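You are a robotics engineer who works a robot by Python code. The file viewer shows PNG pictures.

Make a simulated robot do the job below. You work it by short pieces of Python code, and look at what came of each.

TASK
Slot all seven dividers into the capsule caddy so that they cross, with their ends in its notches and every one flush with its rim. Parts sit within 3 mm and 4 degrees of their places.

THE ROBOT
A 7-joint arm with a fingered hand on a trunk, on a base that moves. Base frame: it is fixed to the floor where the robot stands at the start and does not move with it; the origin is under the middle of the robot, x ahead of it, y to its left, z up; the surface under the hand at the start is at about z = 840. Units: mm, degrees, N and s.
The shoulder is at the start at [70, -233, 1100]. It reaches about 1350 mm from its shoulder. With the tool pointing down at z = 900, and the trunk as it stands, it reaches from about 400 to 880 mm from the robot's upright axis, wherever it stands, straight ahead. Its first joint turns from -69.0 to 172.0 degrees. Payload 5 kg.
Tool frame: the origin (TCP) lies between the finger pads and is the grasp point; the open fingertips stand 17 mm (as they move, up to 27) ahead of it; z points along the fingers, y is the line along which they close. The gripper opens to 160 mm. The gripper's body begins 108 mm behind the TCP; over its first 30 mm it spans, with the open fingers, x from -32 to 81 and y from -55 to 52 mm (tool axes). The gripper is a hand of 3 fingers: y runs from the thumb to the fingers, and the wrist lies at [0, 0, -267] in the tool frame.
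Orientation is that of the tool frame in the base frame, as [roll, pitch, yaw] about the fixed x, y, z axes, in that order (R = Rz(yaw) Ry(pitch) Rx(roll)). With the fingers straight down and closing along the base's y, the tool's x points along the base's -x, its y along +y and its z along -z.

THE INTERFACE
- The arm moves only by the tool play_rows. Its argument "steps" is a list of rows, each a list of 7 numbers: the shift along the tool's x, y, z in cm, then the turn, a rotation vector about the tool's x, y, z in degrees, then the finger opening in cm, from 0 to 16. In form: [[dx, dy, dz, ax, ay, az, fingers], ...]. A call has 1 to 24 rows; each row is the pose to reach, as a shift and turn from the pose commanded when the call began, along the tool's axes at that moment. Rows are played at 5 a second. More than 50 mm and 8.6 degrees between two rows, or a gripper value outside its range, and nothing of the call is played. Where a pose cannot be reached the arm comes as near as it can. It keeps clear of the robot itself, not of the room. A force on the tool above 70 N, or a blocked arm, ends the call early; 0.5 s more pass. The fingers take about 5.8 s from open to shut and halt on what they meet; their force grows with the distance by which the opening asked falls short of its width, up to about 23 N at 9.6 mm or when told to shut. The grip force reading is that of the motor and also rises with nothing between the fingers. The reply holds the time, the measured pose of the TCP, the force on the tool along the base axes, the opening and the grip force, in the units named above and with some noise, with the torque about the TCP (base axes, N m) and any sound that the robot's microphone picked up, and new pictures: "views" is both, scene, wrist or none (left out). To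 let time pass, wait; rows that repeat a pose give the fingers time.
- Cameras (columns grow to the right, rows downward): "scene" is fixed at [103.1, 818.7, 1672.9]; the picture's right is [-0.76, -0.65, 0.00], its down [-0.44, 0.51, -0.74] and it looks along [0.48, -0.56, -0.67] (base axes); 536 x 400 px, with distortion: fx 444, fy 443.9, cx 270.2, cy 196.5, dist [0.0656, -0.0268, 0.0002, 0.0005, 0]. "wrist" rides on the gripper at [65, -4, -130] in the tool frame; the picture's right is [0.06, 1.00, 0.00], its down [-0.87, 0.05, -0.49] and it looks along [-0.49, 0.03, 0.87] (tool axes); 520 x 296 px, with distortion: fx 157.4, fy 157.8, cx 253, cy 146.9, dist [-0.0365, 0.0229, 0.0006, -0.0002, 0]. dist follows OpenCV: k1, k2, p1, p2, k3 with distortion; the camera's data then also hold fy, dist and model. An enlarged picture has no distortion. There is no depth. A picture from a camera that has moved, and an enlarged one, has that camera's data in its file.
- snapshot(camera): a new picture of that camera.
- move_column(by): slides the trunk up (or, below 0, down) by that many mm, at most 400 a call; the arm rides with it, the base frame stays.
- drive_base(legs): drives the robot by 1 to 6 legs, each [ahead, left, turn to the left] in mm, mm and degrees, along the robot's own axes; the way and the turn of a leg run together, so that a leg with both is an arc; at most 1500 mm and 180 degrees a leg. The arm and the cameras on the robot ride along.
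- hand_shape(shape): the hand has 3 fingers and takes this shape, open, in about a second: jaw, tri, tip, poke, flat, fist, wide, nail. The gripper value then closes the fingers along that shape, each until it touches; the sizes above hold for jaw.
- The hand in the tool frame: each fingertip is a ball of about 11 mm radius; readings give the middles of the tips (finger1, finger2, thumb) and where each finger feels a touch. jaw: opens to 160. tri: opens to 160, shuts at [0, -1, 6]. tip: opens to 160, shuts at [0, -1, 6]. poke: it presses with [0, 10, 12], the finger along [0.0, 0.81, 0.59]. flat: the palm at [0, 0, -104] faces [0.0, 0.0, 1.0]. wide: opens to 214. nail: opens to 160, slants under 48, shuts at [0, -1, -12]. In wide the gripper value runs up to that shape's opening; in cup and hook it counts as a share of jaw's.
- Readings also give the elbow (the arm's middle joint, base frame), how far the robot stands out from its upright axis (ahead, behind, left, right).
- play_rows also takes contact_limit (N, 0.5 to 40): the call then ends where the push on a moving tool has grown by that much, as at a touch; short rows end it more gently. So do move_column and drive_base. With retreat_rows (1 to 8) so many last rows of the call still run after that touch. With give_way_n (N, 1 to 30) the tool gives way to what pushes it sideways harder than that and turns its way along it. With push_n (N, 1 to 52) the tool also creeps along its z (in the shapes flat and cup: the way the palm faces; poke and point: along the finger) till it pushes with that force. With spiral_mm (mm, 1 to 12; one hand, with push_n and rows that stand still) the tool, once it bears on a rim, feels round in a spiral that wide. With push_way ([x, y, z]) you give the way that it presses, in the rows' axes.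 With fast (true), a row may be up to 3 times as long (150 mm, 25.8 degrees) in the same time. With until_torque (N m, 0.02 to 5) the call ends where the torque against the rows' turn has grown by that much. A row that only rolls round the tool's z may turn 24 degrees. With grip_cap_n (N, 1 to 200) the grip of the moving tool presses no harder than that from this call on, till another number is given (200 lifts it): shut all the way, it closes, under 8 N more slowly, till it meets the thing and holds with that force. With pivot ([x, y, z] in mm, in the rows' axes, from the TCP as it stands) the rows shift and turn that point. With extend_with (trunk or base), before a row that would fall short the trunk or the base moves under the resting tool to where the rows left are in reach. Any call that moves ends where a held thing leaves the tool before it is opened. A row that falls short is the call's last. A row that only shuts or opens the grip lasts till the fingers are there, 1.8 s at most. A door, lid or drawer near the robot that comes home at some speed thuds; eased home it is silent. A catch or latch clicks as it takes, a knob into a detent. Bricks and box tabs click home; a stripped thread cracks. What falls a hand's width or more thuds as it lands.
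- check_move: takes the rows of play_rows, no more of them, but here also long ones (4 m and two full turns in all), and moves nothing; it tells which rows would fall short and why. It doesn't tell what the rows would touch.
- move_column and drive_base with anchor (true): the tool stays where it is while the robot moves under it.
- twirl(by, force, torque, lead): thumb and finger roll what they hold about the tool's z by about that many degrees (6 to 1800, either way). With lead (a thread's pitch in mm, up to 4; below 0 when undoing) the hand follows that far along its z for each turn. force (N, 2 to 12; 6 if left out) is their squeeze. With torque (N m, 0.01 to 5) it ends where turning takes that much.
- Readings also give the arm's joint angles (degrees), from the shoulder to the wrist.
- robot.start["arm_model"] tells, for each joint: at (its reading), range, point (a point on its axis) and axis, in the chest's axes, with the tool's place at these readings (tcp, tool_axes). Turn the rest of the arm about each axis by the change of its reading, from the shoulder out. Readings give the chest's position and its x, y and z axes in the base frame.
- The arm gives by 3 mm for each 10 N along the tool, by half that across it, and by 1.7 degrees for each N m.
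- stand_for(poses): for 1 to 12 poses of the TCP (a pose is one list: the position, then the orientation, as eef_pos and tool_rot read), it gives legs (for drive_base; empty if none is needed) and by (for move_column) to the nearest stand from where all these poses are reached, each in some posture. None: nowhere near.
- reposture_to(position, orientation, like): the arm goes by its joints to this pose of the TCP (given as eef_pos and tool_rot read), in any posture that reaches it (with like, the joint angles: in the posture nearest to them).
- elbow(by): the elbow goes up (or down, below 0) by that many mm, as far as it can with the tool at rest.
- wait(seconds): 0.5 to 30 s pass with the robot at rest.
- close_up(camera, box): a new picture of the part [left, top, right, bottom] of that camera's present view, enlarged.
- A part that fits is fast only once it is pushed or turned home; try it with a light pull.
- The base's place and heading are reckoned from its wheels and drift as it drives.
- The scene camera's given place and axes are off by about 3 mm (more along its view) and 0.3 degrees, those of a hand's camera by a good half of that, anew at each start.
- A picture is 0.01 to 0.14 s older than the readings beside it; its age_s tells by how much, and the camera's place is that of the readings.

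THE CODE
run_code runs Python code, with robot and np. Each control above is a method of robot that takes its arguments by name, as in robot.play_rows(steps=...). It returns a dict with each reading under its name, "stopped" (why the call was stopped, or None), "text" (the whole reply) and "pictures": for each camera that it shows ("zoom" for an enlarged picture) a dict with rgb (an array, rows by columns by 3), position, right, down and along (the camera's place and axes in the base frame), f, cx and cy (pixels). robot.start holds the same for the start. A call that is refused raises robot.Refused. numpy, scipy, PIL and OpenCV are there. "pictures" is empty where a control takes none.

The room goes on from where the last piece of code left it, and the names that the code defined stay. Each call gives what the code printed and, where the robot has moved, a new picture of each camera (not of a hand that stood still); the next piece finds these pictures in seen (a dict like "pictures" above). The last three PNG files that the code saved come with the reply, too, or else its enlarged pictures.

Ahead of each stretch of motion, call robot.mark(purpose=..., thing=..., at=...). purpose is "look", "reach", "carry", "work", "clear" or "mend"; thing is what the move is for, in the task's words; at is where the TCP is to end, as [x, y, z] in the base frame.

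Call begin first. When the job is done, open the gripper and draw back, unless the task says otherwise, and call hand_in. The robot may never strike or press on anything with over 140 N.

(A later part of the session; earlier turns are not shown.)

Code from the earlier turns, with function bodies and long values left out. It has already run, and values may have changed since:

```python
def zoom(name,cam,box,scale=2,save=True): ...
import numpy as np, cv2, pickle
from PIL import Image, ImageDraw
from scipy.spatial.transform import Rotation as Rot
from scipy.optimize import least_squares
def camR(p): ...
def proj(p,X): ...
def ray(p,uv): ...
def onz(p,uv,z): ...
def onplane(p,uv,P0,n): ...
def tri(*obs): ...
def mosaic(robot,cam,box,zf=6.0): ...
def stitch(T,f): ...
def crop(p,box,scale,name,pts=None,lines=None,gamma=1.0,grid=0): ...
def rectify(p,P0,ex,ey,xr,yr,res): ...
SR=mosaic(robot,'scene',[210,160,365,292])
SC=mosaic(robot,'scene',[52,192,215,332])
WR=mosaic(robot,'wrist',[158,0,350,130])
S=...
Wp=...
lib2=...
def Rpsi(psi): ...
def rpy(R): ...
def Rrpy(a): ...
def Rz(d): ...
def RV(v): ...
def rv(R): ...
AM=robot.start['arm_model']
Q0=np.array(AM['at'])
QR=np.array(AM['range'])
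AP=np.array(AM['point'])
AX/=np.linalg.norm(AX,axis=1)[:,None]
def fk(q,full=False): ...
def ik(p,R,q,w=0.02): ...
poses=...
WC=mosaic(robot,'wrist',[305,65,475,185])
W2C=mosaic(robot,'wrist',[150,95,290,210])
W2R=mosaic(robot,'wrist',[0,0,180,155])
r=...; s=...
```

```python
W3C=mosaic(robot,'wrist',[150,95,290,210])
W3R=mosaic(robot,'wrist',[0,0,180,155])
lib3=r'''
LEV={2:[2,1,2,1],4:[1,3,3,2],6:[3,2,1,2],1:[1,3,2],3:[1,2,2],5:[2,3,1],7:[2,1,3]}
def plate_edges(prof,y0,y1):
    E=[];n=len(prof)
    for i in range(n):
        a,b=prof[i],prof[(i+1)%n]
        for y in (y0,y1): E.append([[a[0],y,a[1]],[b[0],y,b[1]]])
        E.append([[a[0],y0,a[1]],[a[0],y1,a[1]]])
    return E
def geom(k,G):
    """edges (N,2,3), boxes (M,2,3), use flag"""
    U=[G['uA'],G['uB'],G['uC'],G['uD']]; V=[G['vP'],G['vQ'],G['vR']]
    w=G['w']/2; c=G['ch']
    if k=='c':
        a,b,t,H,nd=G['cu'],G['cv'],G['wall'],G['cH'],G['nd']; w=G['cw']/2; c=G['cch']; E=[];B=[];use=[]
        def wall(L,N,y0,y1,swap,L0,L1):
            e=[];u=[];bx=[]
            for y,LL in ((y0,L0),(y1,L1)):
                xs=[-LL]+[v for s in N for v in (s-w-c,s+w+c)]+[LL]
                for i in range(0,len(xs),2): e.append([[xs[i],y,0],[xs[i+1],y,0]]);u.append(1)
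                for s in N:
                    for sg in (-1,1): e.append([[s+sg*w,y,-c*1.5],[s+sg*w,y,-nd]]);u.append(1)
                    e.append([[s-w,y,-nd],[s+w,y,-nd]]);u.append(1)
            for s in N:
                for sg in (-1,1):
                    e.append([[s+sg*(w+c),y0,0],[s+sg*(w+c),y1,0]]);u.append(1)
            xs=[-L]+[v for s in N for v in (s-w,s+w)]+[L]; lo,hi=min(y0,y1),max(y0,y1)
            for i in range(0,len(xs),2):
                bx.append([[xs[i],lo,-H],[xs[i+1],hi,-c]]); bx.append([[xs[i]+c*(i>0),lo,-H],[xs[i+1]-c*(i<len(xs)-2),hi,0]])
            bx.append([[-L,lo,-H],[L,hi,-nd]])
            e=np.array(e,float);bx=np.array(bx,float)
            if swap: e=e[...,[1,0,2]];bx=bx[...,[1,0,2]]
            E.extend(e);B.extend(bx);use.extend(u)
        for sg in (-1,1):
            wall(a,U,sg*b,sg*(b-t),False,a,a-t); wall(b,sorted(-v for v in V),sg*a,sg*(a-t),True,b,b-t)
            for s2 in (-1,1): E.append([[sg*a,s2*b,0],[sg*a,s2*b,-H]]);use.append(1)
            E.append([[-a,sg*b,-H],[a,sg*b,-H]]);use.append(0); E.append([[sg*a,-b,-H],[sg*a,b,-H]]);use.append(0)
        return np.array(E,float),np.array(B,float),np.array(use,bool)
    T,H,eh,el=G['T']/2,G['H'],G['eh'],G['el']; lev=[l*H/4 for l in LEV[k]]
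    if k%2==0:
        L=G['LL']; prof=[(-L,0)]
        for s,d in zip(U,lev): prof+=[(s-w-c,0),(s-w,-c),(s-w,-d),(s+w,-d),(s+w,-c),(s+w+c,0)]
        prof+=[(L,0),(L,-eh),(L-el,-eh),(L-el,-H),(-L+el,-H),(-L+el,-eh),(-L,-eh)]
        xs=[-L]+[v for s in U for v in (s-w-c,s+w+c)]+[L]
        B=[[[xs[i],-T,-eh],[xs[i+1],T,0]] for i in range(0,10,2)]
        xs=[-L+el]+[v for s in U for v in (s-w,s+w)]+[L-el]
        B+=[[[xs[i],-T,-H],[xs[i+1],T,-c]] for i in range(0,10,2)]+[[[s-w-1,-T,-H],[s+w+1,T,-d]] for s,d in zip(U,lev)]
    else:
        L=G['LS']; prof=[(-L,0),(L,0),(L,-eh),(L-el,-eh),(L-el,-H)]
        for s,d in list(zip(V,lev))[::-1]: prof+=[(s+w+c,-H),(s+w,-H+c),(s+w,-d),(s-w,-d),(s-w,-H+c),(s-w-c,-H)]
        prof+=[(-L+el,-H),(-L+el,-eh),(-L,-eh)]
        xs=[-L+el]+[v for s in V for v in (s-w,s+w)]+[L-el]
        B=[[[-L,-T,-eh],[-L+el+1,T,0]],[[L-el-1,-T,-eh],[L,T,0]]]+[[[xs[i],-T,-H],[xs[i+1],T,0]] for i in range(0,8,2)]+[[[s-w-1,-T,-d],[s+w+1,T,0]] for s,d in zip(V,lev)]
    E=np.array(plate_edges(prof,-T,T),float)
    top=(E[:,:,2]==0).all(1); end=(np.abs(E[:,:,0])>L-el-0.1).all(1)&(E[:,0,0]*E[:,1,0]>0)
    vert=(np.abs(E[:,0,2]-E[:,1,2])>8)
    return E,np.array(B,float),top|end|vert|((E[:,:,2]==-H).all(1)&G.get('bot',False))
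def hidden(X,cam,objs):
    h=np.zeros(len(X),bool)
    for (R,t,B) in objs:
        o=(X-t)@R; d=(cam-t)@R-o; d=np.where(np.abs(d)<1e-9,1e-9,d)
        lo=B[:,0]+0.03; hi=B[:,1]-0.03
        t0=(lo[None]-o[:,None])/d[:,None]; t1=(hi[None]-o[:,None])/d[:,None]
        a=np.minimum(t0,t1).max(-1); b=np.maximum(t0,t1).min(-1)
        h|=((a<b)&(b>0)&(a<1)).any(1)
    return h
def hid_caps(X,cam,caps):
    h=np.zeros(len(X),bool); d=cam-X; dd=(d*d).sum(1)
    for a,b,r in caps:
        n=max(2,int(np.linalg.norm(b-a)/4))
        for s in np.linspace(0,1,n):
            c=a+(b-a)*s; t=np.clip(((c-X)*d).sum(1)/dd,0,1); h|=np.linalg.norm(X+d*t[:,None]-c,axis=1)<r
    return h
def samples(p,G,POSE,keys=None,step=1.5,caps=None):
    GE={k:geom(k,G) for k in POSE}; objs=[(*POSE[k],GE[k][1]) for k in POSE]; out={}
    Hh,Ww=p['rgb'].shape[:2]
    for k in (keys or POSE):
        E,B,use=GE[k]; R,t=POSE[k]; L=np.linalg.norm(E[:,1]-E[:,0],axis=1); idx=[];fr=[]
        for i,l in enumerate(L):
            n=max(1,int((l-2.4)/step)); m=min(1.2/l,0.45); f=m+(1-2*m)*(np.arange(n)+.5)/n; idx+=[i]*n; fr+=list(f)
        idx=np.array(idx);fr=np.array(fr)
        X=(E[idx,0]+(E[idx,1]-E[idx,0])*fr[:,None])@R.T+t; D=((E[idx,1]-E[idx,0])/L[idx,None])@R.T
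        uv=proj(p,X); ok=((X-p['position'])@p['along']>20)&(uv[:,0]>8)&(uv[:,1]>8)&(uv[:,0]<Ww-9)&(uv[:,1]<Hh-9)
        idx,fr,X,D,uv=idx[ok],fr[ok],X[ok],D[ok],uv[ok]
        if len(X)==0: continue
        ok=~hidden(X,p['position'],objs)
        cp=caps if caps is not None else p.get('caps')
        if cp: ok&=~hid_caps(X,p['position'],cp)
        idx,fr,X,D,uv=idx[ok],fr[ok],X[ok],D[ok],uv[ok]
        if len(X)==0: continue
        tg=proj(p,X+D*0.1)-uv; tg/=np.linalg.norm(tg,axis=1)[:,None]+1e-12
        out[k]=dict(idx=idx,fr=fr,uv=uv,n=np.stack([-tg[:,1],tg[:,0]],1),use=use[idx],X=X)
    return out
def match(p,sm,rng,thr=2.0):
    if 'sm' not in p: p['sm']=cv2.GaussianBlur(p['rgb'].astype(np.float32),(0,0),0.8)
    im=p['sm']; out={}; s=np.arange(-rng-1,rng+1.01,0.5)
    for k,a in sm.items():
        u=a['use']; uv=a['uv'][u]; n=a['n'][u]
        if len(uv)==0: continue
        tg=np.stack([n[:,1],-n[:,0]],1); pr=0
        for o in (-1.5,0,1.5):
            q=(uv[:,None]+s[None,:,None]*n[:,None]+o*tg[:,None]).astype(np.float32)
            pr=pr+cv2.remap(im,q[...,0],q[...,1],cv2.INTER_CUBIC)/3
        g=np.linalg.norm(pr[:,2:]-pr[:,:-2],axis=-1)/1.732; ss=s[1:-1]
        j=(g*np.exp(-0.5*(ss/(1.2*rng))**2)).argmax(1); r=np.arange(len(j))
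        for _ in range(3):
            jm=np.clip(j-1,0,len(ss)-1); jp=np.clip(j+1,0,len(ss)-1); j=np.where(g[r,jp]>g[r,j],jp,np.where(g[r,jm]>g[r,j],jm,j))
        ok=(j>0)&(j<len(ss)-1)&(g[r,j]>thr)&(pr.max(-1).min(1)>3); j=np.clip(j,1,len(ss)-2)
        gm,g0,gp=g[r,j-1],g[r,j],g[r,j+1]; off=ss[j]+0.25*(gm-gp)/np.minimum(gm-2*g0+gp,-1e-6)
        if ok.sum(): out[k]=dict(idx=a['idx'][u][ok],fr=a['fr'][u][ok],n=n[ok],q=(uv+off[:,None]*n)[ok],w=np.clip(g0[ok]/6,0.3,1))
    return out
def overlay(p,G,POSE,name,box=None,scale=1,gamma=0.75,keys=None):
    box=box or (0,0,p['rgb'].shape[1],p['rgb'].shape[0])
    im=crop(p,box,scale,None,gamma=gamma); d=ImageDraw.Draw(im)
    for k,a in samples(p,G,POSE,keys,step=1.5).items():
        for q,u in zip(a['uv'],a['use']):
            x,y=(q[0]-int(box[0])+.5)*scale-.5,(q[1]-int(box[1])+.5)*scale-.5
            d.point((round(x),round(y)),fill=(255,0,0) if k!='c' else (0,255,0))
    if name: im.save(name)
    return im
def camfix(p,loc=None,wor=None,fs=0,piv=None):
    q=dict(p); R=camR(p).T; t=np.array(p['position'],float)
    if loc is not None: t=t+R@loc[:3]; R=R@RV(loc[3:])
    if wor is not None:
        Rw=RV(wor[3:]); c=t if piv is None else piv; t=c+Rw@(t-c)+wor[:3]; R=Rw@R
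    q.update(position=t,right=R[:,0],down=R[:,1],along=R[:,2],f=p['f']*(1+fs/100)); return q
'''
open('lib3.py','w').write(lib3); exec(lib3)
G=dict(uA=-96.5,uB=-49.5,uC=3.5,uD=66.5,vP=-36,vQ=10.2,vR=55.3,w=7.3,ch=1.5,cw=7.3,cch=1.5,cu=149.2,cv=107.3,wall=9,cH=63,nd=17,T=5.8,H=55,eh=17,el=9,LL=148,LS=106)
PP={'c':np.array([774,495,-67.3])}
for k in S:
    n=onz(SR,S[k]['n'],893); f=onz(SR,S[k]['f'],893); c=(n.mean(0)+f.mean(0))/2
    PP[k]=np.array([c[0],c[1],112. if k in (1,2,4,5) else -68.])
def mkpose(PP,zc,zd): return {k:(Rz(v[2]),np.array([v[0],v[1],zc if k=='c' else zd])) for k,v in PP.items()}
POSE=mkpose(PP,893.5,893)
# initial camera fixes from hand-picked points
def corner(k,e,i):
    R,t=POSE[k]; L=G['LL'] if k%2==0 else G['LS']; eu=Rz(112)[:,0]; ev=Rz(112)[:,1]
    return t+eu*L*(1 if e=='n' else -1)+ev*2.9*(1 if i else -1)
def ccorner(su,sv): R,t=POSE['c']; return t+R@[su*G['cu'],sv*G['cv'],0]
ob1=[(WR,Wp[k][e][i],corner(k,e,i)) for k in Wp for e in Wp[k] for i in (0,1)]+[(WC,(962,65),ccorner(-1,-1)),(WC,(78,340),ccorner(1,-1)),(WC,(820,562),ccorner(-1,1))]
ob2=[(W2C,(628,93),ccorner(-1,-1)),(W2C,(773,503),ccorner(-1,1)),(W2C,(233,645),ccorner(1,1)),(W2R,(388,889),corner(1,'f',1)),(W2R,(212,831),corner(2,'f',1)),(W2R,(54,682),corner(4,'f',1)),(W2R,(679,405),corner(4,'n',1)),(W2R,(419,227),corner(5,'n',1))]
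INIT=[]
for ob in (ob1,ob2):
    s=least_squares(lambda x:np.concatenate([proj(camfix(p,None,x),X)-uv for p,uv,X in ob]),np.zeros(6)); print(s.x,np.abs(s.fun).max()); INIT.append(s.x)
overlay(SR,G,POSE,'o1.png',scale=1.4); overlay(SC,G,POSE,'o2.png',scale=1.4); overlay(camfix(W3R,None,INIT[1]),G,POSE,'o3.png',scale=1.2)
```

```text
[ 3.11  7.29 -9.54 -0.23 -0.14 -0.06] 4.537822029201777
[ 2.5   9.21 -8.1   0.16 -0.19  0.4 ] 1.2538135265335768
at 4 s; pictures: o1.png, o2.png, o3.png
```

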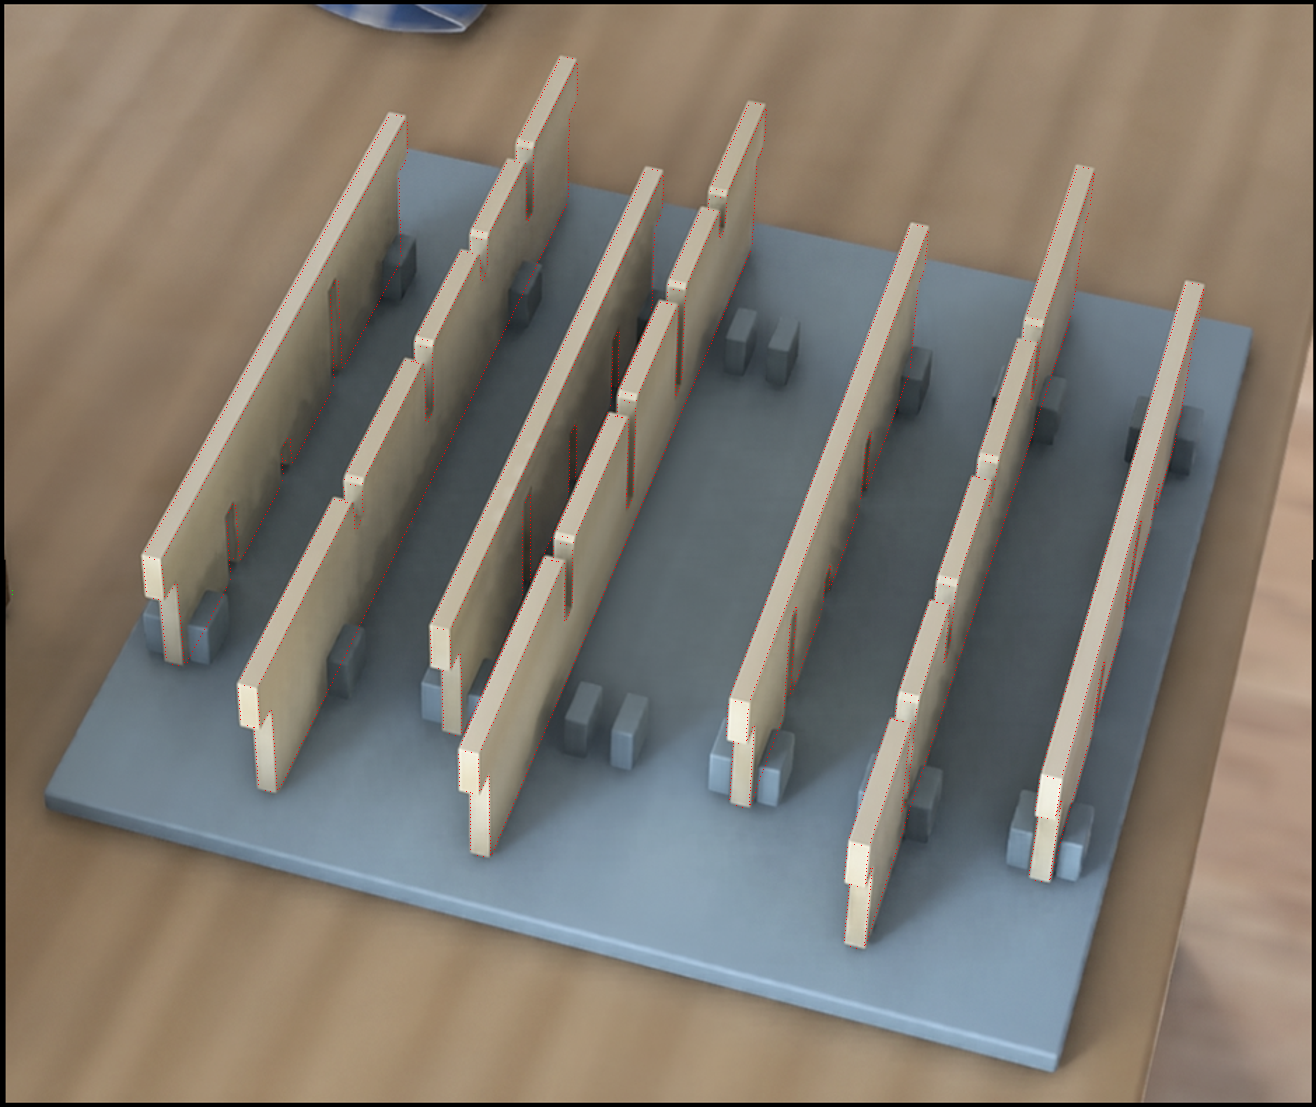

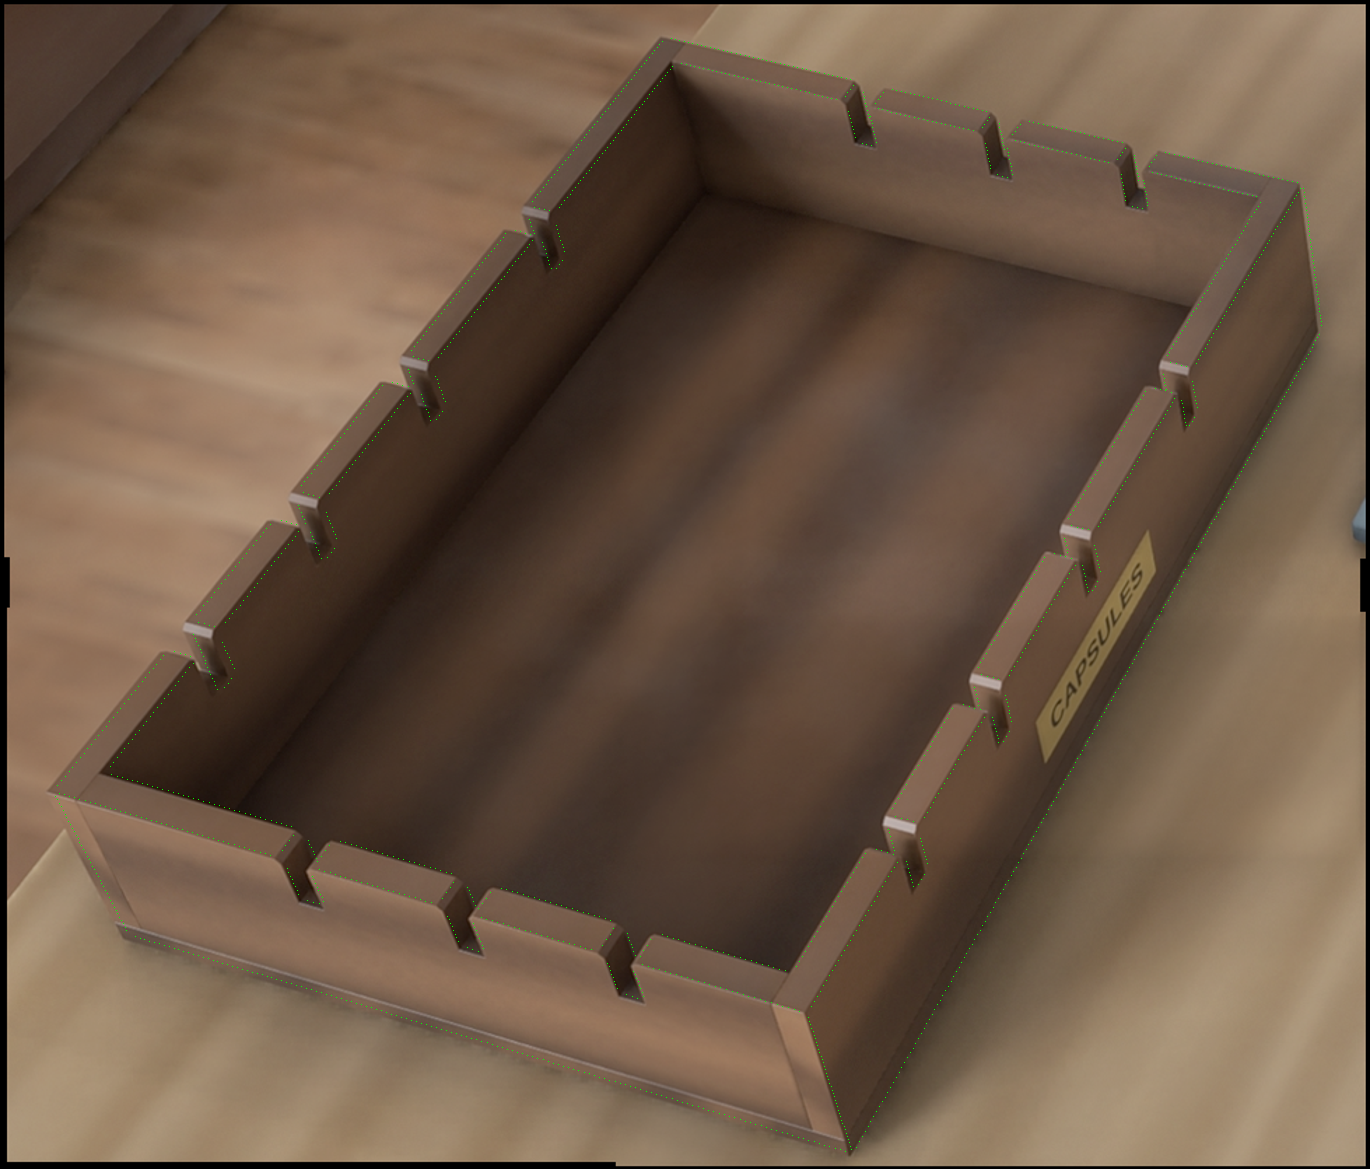

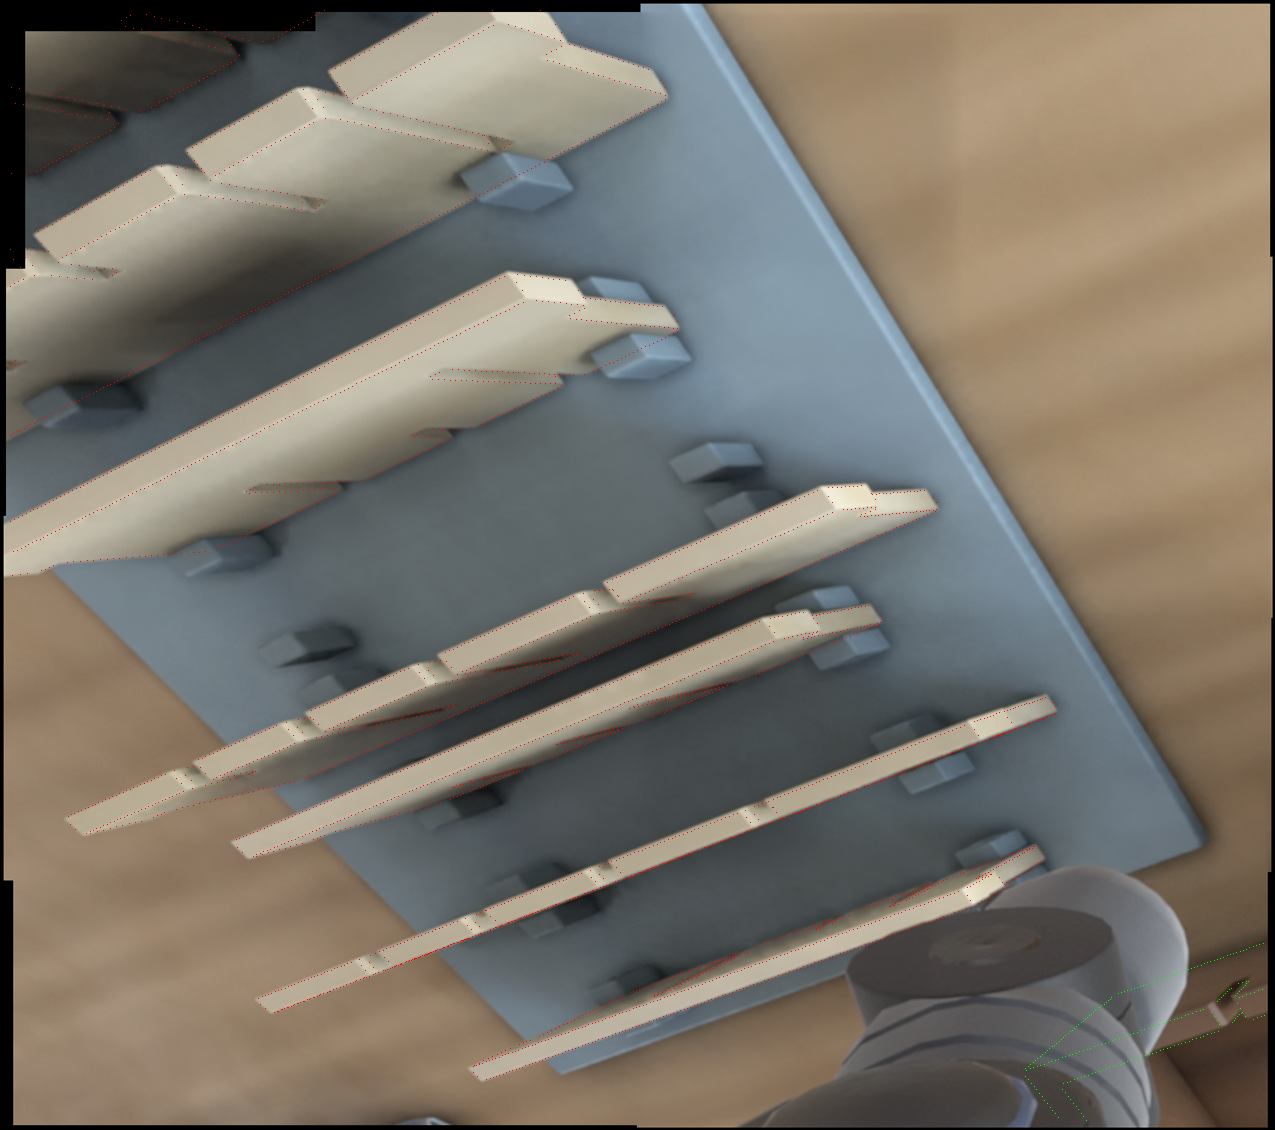

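```python
lib4=r'''
GK=['uA','uB','uC','uD','vP','vQ','vR','w','ch','cw','cch','cu','cv','wall','nd','T','H','eh','el','LL','LS']
def getG(X):
    g=dict(zip(GK,X['G'])); g['cH']=60.; return g
def getcam(X,v):
    p=v['p']
    if v['cam']=='scene': return camfix(p,None,X['scene'],X['fs'][0])
    return camfix(p,X['mount'],X[v['off']],X['fs'][1],piv=v.get('piv'))
def getpose(X,spec):
    if spec[0]=='flat': a=X[spec[1]]; return Rz(a[2]),np.array([a[0],a[1],X[spec[2]][0]])
    if spec[0]=='free': a=X[spec[1]]; return RV(a[3:])@spec[2],spec[3]+a[:3]
def getPOSE(X,v): return {k:getpose(X,s) for k,s in v['objs'].items()}
def rematch(X,views,rng,step=2.0):
    g=getG(X)
    for v in views:
        if 'sm' not in v['p']: v['p']['sm']=cv2.GaussianBlur(v['p']['rgb'].astype(np.float32),(0,0),0.8)
        c=getcam(X,v); v['m']=match(c,samples(c,g,getPOSE(X,v),v.get('keys'),step=v.get('step',step),caps=v.get('caps')),rng)
def resid(X,views,split=False):
    g=getG(X); key=X['G'].tobytes()
    if resid.key!=key: resid.key=key; resid.E={k:geom(k,g)[0] for k in ['c',1,2,3,4,5,6,7]}
    out=[];D={}
    for v in views:
        c=getcam(X,v)
        for k,m in v['m'].items():
            E=resid.E[k]; R,t=getpose(X,v['objs'][k]); i=m['idx']
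            P=(E[i,0]+(E[i,1]-E[i,0])*m['fr'][:,None])@R.T+t
            r=((proj(c,P)-m['q'])*m['n']).sum(1); D[(v['name'],k)]=r
            out.append(np.sign(r)*np.sqrt(np.log1p((r/0.6)**2))*m['w']*0.6)
    return D if split else np.concatenate(out)
resid.key=None
def solve(X,views,free,PR,nfev=12):
    sizes=[len(X[k]) for k in free]; x0=np.concatenate([X[k] for k in free])
    def un(x):
        Y=dict(X); o=0
        for k,n in zip(free,sizes): Y[k]=x0[o:o+n]+x[o:o+n]; o+=n
        return Y
    def f(x):
        Y=un(x); return np.concatenate([resid(Y,views)]+[(Y[k]-PR[k][0])/PR[k][1] for k in free if k in PR])
    x=np.zeros(len(x0)); r=f(x); lam=1e-4
    for it in range(nfev):
        J=np.stack([(f(x+1e-4*e)-r)/1e-4 for e in np.eye(len(x))],1); A=J.T@J; b=J.T@r; ok=False
        dx=-np.linalg.solve(A+1e-3*np.eye(len(x)),b)
        for s in (1,0.5,0.25,0.1):
            r2=f(x+s*dx)
            if r2@r2<r@r: ok=True; break
        if not ok: break
        gain=r@r-r2@r2; x=x+s*dx; r=r2
        if gain<0.2: break
    X.update(un(x)); sd=np.sqrt(np.diag(np.linalg.inv(A+1e-6*np.eye(len(x))))); o=0; SD={}
    for k,n in zip(free,sizes): SD[k]=sd[o:o+n]; o+=n
    return SD
def report(X,views):
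    D=resid(X,views,True)
    for v in views: print(v['name'],' '.join('%s:%d/%.2f'%(k[1],len(r),np.median(np.abs(r))) for k,r in D.items() if k[0]==v['name']))
def handcaps(r):
    R=Rrpy(r['tool_rot']); t=np.array(r['eef_pos']); T=np.array(r['fingertips']); C=[]
    for i,tip in enumerate(T):
        sg=-1 if i==2 else 1; base=np.array([tip[0],sg*40,-112.])
        mid=np.array([tip[0],sg*max(abs(tip[1])*0.45+38,0),-58.]); dis=np.array([tip[0],tip[1]+sg*max(0,(90-abs(tip[1]))*0.18),-20.])
        C+=[(tip,dis,14.),(dis,mid,20.),(mid,base,24.)]
    C.append((np.array([0,-25,-140.]),np.array([0,25,-140.]),38.)); C.append((np.array([0,0,-140.]),np.array([0,0,-330.]),48.))
    return [(R@a+t,R@b+t,rr) for a,b,rr in C]
def show(X,v,name,**kw): return overlay(dict(getcam(X,v),caps=v.get('caps')),getG(X),getPOSE(X,v),name,**kw)
'''
open('lib4.py','w').write(lib4); exec(lib4)
import time
sh=np.array([-3,-8.,8.5])
X=dict(G=np.array([G[k] for k in GK],float),scene=np.r_[sh,0,0,0],mount=np.zeros(6),fs=np.zeros(2),o0=INIT[0]+np.r_[sh,0,0,0],o1=INIT[1]+np.r_[sh,0,0,0],zc=np.array([902.]),zd=np.array([901.5]))
for k in PP: X['p%s'%k]=PP[k]+[sh[0],sh[1],0]
X['pc']+=[0.6,0.3,0]
PR=dict(scene=(np.zeros(6),np.array([6,6,5,.3,.3,.5])),mount=(np.zeros(6),np.array([1.7,1.7,2.5,.18,.18,.18])),fs=(np.zeros(2),np.array([.3,.3])),o0=(np.zeros(6),np.array([5,5,.5,.06,.06,.5])),o1=(np.zeros(6),np.array([.3,.3,.3,.05,.05,.05])),G=(X['G'].copy(),np.full(len(GK),3.)))
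OBJ={'c':('flat','pc','zc')}; OBJ.update({k:('flat','p%d'%k,'zd') for k in range(1,8)})
c0=handcaps(robot.start); c1=handcaps(r)
VIEWS=[dict(name='SR',p=SR,cam='scene',objs=dict(OBJ)),dict(name='SC',p=SC,cam='scene',objs=dict(OBJ)),
dict(name='WR',p=WR,cam='wrist',off='o0',objs=dict(OBJ),caps=c0),dict(name='WC',p=WC,cam='wrist',off='o0',objs=dict(OBJ),caps=c0),
dict(name='W3R',p=W3R,cam='wrist',off='o1',objs=dict(OBJ),caps=c1),dict(name='W3C',p=W3C,cam='wrist',off='o1',objs=dict(OBJ),caps=c1)]
t0=time.time()
for rng in (4,3,2):
    rematch(X,VIEWS,rng); SD=solve(X,VIEWS,list(X),PR,6)
print(time.time()-t0); report(X,VIEWS)
for k in X: print(k,X[k],SD[k]) if k!='G' else print({a:round(float(b),2) for a,b in getG(X).items()})
show(X,VIEWS[1],'o1.png',scale=1.3);show(X,VIEWS[3],'o2.png',scale=1.3);show(X,VIEWS[5],'o3.png',scale=1.4)
```

```text
3.560880184173584
SR 1:336/0.11 2:381/0.17 3:347/0.07 4:431/0.09 5:327/0.08 6:389/0.10 7:338/0.09
SC c:1194/0.15
WR c:99/0.45 1:329/0.10 2:378/0.16 3:316/0.19 4:373/0.30 5:247/0.23 6:107/0.72
WC c:745/0.35 1:66/0.09 2:58/0.17
W3R c:58/0.24 2:393/0.40 3:328/0.41 4:410/0.24 5:314/0.39 6:231/0.51 7:20/0.16
W3C c:1060/0.17
{'uA': -96.75, 'uB': -49.83, 'uC': 2.97, 'uD': 65.75, 'vP': -35.09, 'vQ': 10.76, 'vR': 55.69, 'w': 7.23, 'ch': 1.55, 'cw': 7.25, 'cch': 1.33, 'cu': 148.5, 'cv': 106.57, 'wall': 8.89, 'nd': 17.76, 'T': 6.04, 'H': 54.6, 'eh': 17.49, 'el': 9.04, 'LL': 147.92, 'LS': 106.03, 'cH': 60.0}
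scene [ 2.48 -8.41  1.66 -0.27 -0.02  0.13] [2.87 2.4  2.91 0.02 0.02 0.16]
mount [ 1.38  1.73  2.05 -0.24  0.26 -0.46] [1.64 1.63 2.33 0.04 0.08 0.14]
fs [0.02 0.12] [0.1  0.06]
o0 [ 2.06 -3.45 -0.16  0.    0.02 -0.18] [1.38 2.54 0.28 0.04 0.04 0.05]
o1 [ 0.06  0.06  0.06 -0.01 -0.04  0.07] [0.3  0.3  0.26 0.04 0.04 0.05]
zc [904.1] [3.35]
zd [902.03] [3.36]
pc [772.21 487.89 -66.99] [2.63 1.94 0.16]
p1 [707.88 210.45 112.29] [2.59 2.86 0.16]
p2 [668.57 189.75 112.3 ] [2.49 2.93 0.16]
p3 [626.69 177.04 -67.73] [2.39 2.98 0.16]
p4 [606.24 167.76 112.29] [2.36 3.02 0.16]
p5 [545.46 143.9  112.29] [2.28 3.12 0.16]
p6 [505.87 124.67 -67.71] [2.27 3.22 0.16]
p7 [464.36 110.51 -67.71] [2.28 3.29 0.16]
at 4 s; pictures: o1.png, o2.png, o3.png
```

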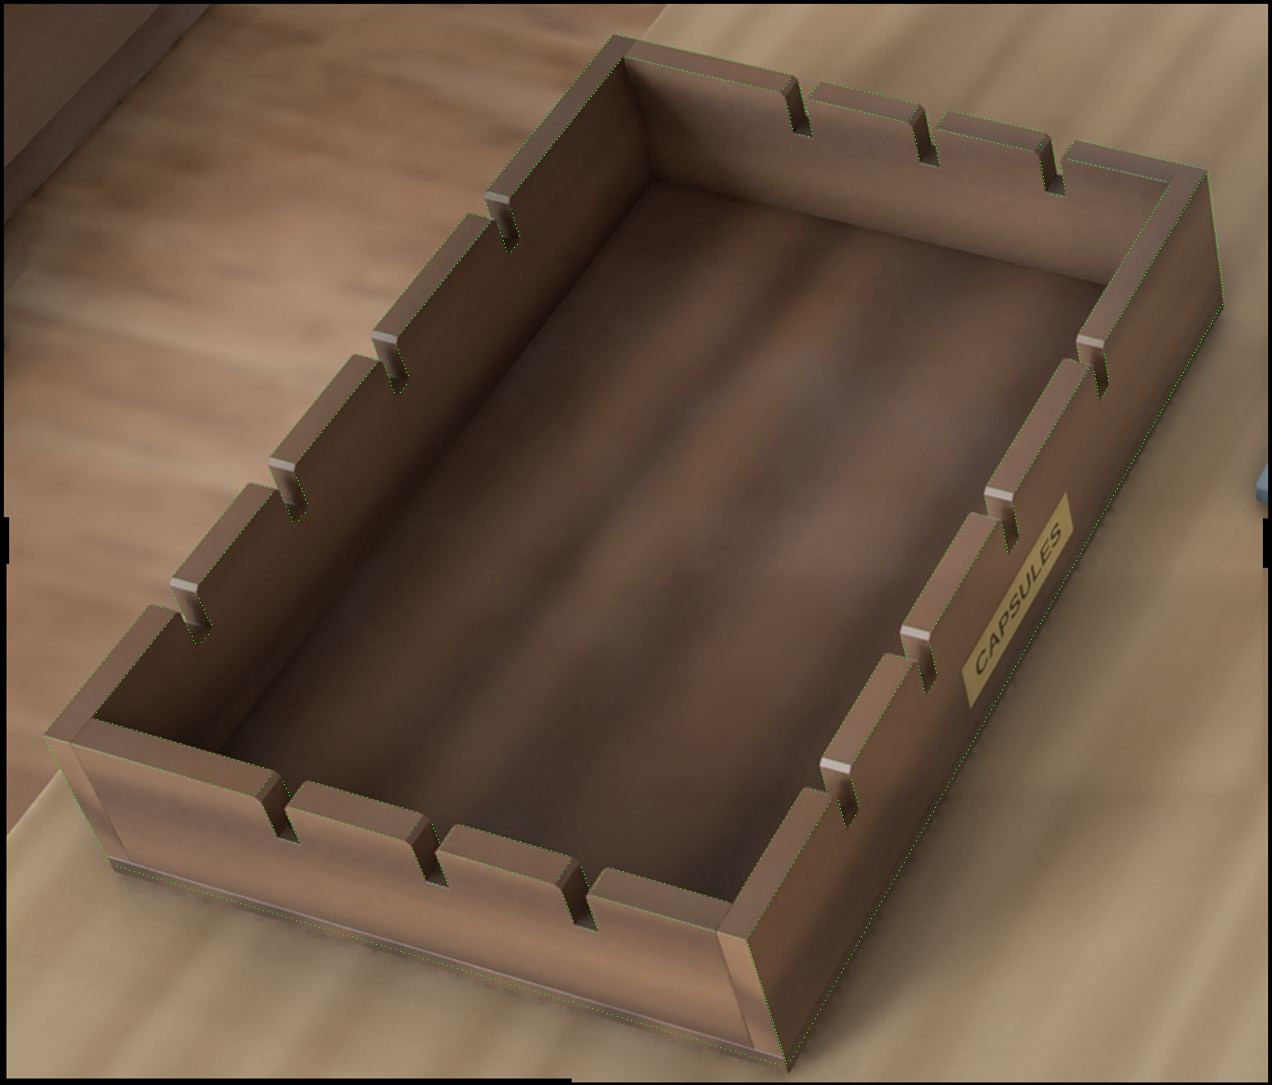

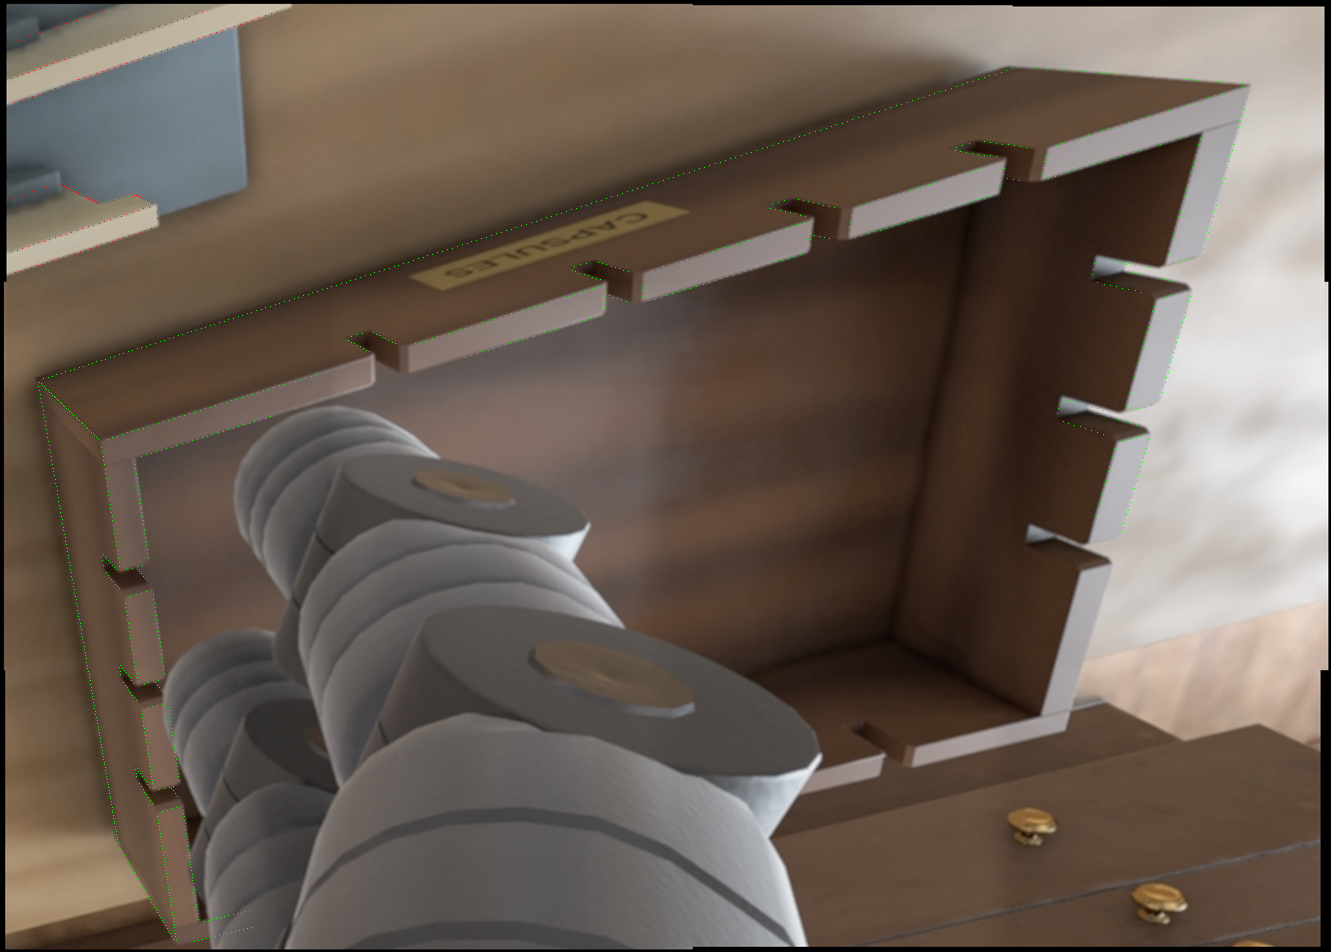

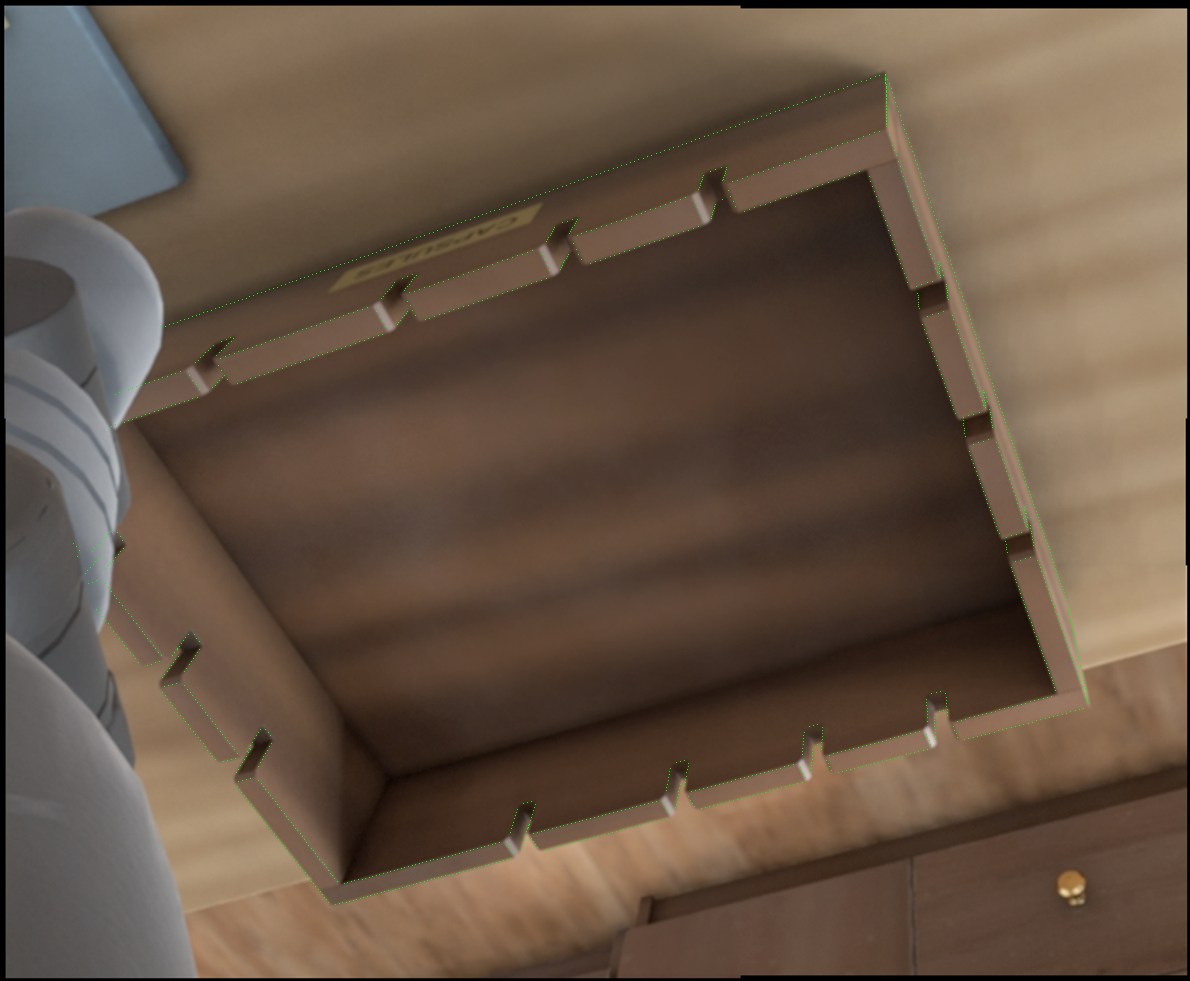

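```python
lib5=r'''
from scipy.interpolate import BSpline
ST={}
def cur(): r=ST['r']; return np.array(r['eef_pos'],float),Rrpy(r['tool_rot'])
def psi_of(R): return np.degrees(np.arctan2(-R[1,0],-R[0,0]))
def torows(P,Rs,g,base=None):
    p0,R0=base or cur(); g=np.broadcast_to(g,(len(P),))
    return [[*map(float,R0.T@(p-p0)/10),*map(float,rv(R0.T@R)),float(w)/10] for p,R,w in zip(P,Rs,g)]
def unwrap(rows):
    prev=np.zeros(3)
    for r in rows:
        v=np.array(r[3:6]); a=np.linalg.norm(v)
        if a>90:
            alt=v*(a-360)/a
            if np.linalg.norm(alt-prev)<np.linalg.norm(v-prev): v=alt
        r[3:6]=list(map(float,v)); prev=v
    return rows
def steps(rows):
    a=np.vstack([np.zeros(7),rows]); return (np.linalg.norm(np.diff(a[:,:3],axis=0),axis=1)*10).max(),max(np.linalg.norm(rv(RV(a[i,3:6]).T@RV(a[i+1,3:6]))) for i in range(len(rows)))
def brief(r):
    print('t',r['clock'],'pos',r['eef_pos'],'rot',r['tool_rot'],'F',r['contact_force'],'M',r['moment'],'w',r['gripper_width'],'gf',r['grip_force'],'stop',r['stopped'])
    print('   tips',r['fingertips'],'q',r['joint angles'],{k:v for k,v in r.items() if k not in robot.start and k!='pictures'})
def play(rows,**kw):
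    r=robot.play_rows(steps=rows,**kw); ST['r']=r; brief(r); return r
def ease(n,a=0.25,b=0.3):
    t=(np.arange(n)+.5)/n; v=np.minimum(1,np.minimum(t/a,(1-t)/b)); v=np.sin(v*np.pi/2); return np.cumsum(v)/v.sum()
def curve(ctrl,R0,R1,dpsi,n,turn=(0,1),a=0.2,b=0.25,wrot=5.8):
    """B-spline through control polygon; turn about vertical by dpsi within the share turn of the way"""
    ctrl=np.array(ctrl,float); k=min(2,len(ctrl)-1); m=len(ctrl)
    kn=np.r_[[0]*k,np.linspace(0,1,m-k+1),[1]*k]; C=BSpline(kn,ctrl,k)(np.linspace(0,1,800))
    s=np.r_[0,np.cumsum(np.linalg.norm(np.diff(C,axis=0),axis=1))]; L=s[-1]
    x=np.clip((s/L-turn[0])/(turn[1]-turn[0]),0,1); f=0.5*x+0.5*x*x*(3-2*x)
    cost=np.r_[0,np.cumsum((np.diff(s)**4+(np.diff(f)*abs(dpsi)*wrot)**4)**.25)]
    u=ease(n,a,b)*cost[-1]; P=np.stack([np.interp(u,cost,C[:,i]) for i in range(3)],1); F=np.interp(u,cost,f)
    rest=rv((Rz(dpsi)@R0).T@R1)
    return P,[Rz(dpsi*q)@R0@RV(rest*q) for q in F]
def blank(*names):
    for n in names: Image.new('RGB',(8,8)).save(n)
'''
open('lib5.py','w').write(lib5); exec(lib5)
ST['r']=r
p0,R0=cur()
R6,t6=getpose(X,OBJ[6]); gp=t6+R6@[-22,0,0]; hov=gp+[0,0,48]
psi=X['p6'][2]
P,Rs=curve([p0,hov+[0,0,90],hov],R0,Rpsi(psi),psi-psi_of(R0),24)
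rows=torows(P,Rs,18); print(hov,steps(rows))
print(robot.check_move(steps=rows)['text'])
robot.mark(purpose='reach',thing='first long divider',at=list(map(float,hov)))
r=play(rows)
```

```text
[497.52 145.03 950.03] (np.float64(25.335650039734094), np.float64(3.8867189583441983))
every row is in reach
fingertips at the last pose, as now bent (base frame): [[575.0, 194.0, 945.0], [586.0, 166.0, 946.0], [412.0, 111.0, 946.0]]
t 9.9 pos [495.0, 147.2, 951.6] rot [179.9, 0.1, 112.6] F [0.1, 0.2, -0.2] M [-0.03, -0.01, 0.0] w 18.4 gf 0.0 stop None
   tips [[14.7, 18.7, 5.9], [-15.0, 18.9, 6.2], [-0.2, -21.8, 4.4]] q [140.4, 46.2, -126.9, 126.7, -72.6, 27.3, 140.6] {"joints allow a turn about the tool's z of": [30.0, -310.0]}
at 10 s; pictures: scene, wrist
```

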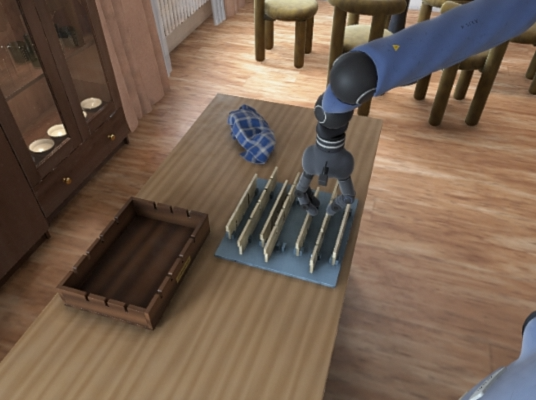

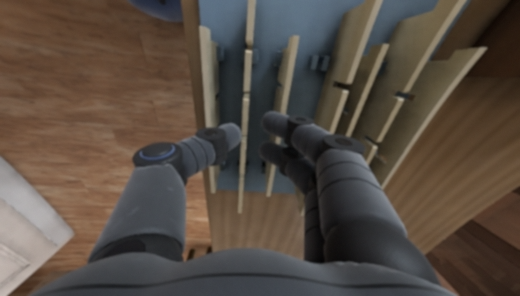

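```python
lib6=r'''
def addview(name,cam,box,objs,zf=6.0,keys=None,sig=(.25,.04),step=2.0,off=None):
    p=mosaic(robot,cam,box,zf); r=ST['r']
    v=dict(name=name,p=p,cam=cam,objs=dict(objs),caps=handcaps(r),keys=keys,step=step,r={k:r[k] for k in ('eef_pos','tool_rot','fingertips')})
    if cam=='wrist':
        v['off']=off or 'o'+name; v['piv']=np.array(r['eef_pos'],float)
        if v['off'] not in X: X[v['off']]=np.zeros(6); PR[v['off']]=(np.zeros(6),np.array([sig[0]]*3+[sig[1]]*3))
    return v
def toolfromcam(p):
    R=camR(p).T@CAMR.T; return np.array(p['position'])-R@CAMT,R
'''
open('lib6.py','w').write(lib6); exec(lib6)
for rr,p in ((robot.start,WR),(dict(eef_pos=[577.7,576.3,1127.3],tool_rot=[179.9,-0.2,179.5]),W3C),(r,seen['wrist'])):
    Rt=Rrpy(rr['tool_rot']); print(Rt.T@(p['position']-rr['eef_pos']),rv(Rt.T@camR(p).T))
v=addview('h6','wrist',[190,0,490,220],OBJ,zf=3.0)
show(X,v,'o1.png',scale=1.3)
zoom('o2','scene',[280,150,375,235])
zoom('o3','wrist',[130,90,380,220])
```

```text
[  65.23   -4.36 -129.19] [-23.49 -22.26  84.51]
[  65.51   -4.34 -128.88] [-23.58 -22.23  84.22]
[  65.03   -2.5  -131.02] [-23.65 -22.16  84.37]
o2 4.66 times; it has an f, cx and cy of its own (396, 536, 3) 2068.8 2.0 216.3
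o3 2.05 times; it has an f, cx and cy of its own (295, 520, 3) 322.4 255.6 131.0
at 10 s; pictures: o1.png, o2.png, o3.png
```

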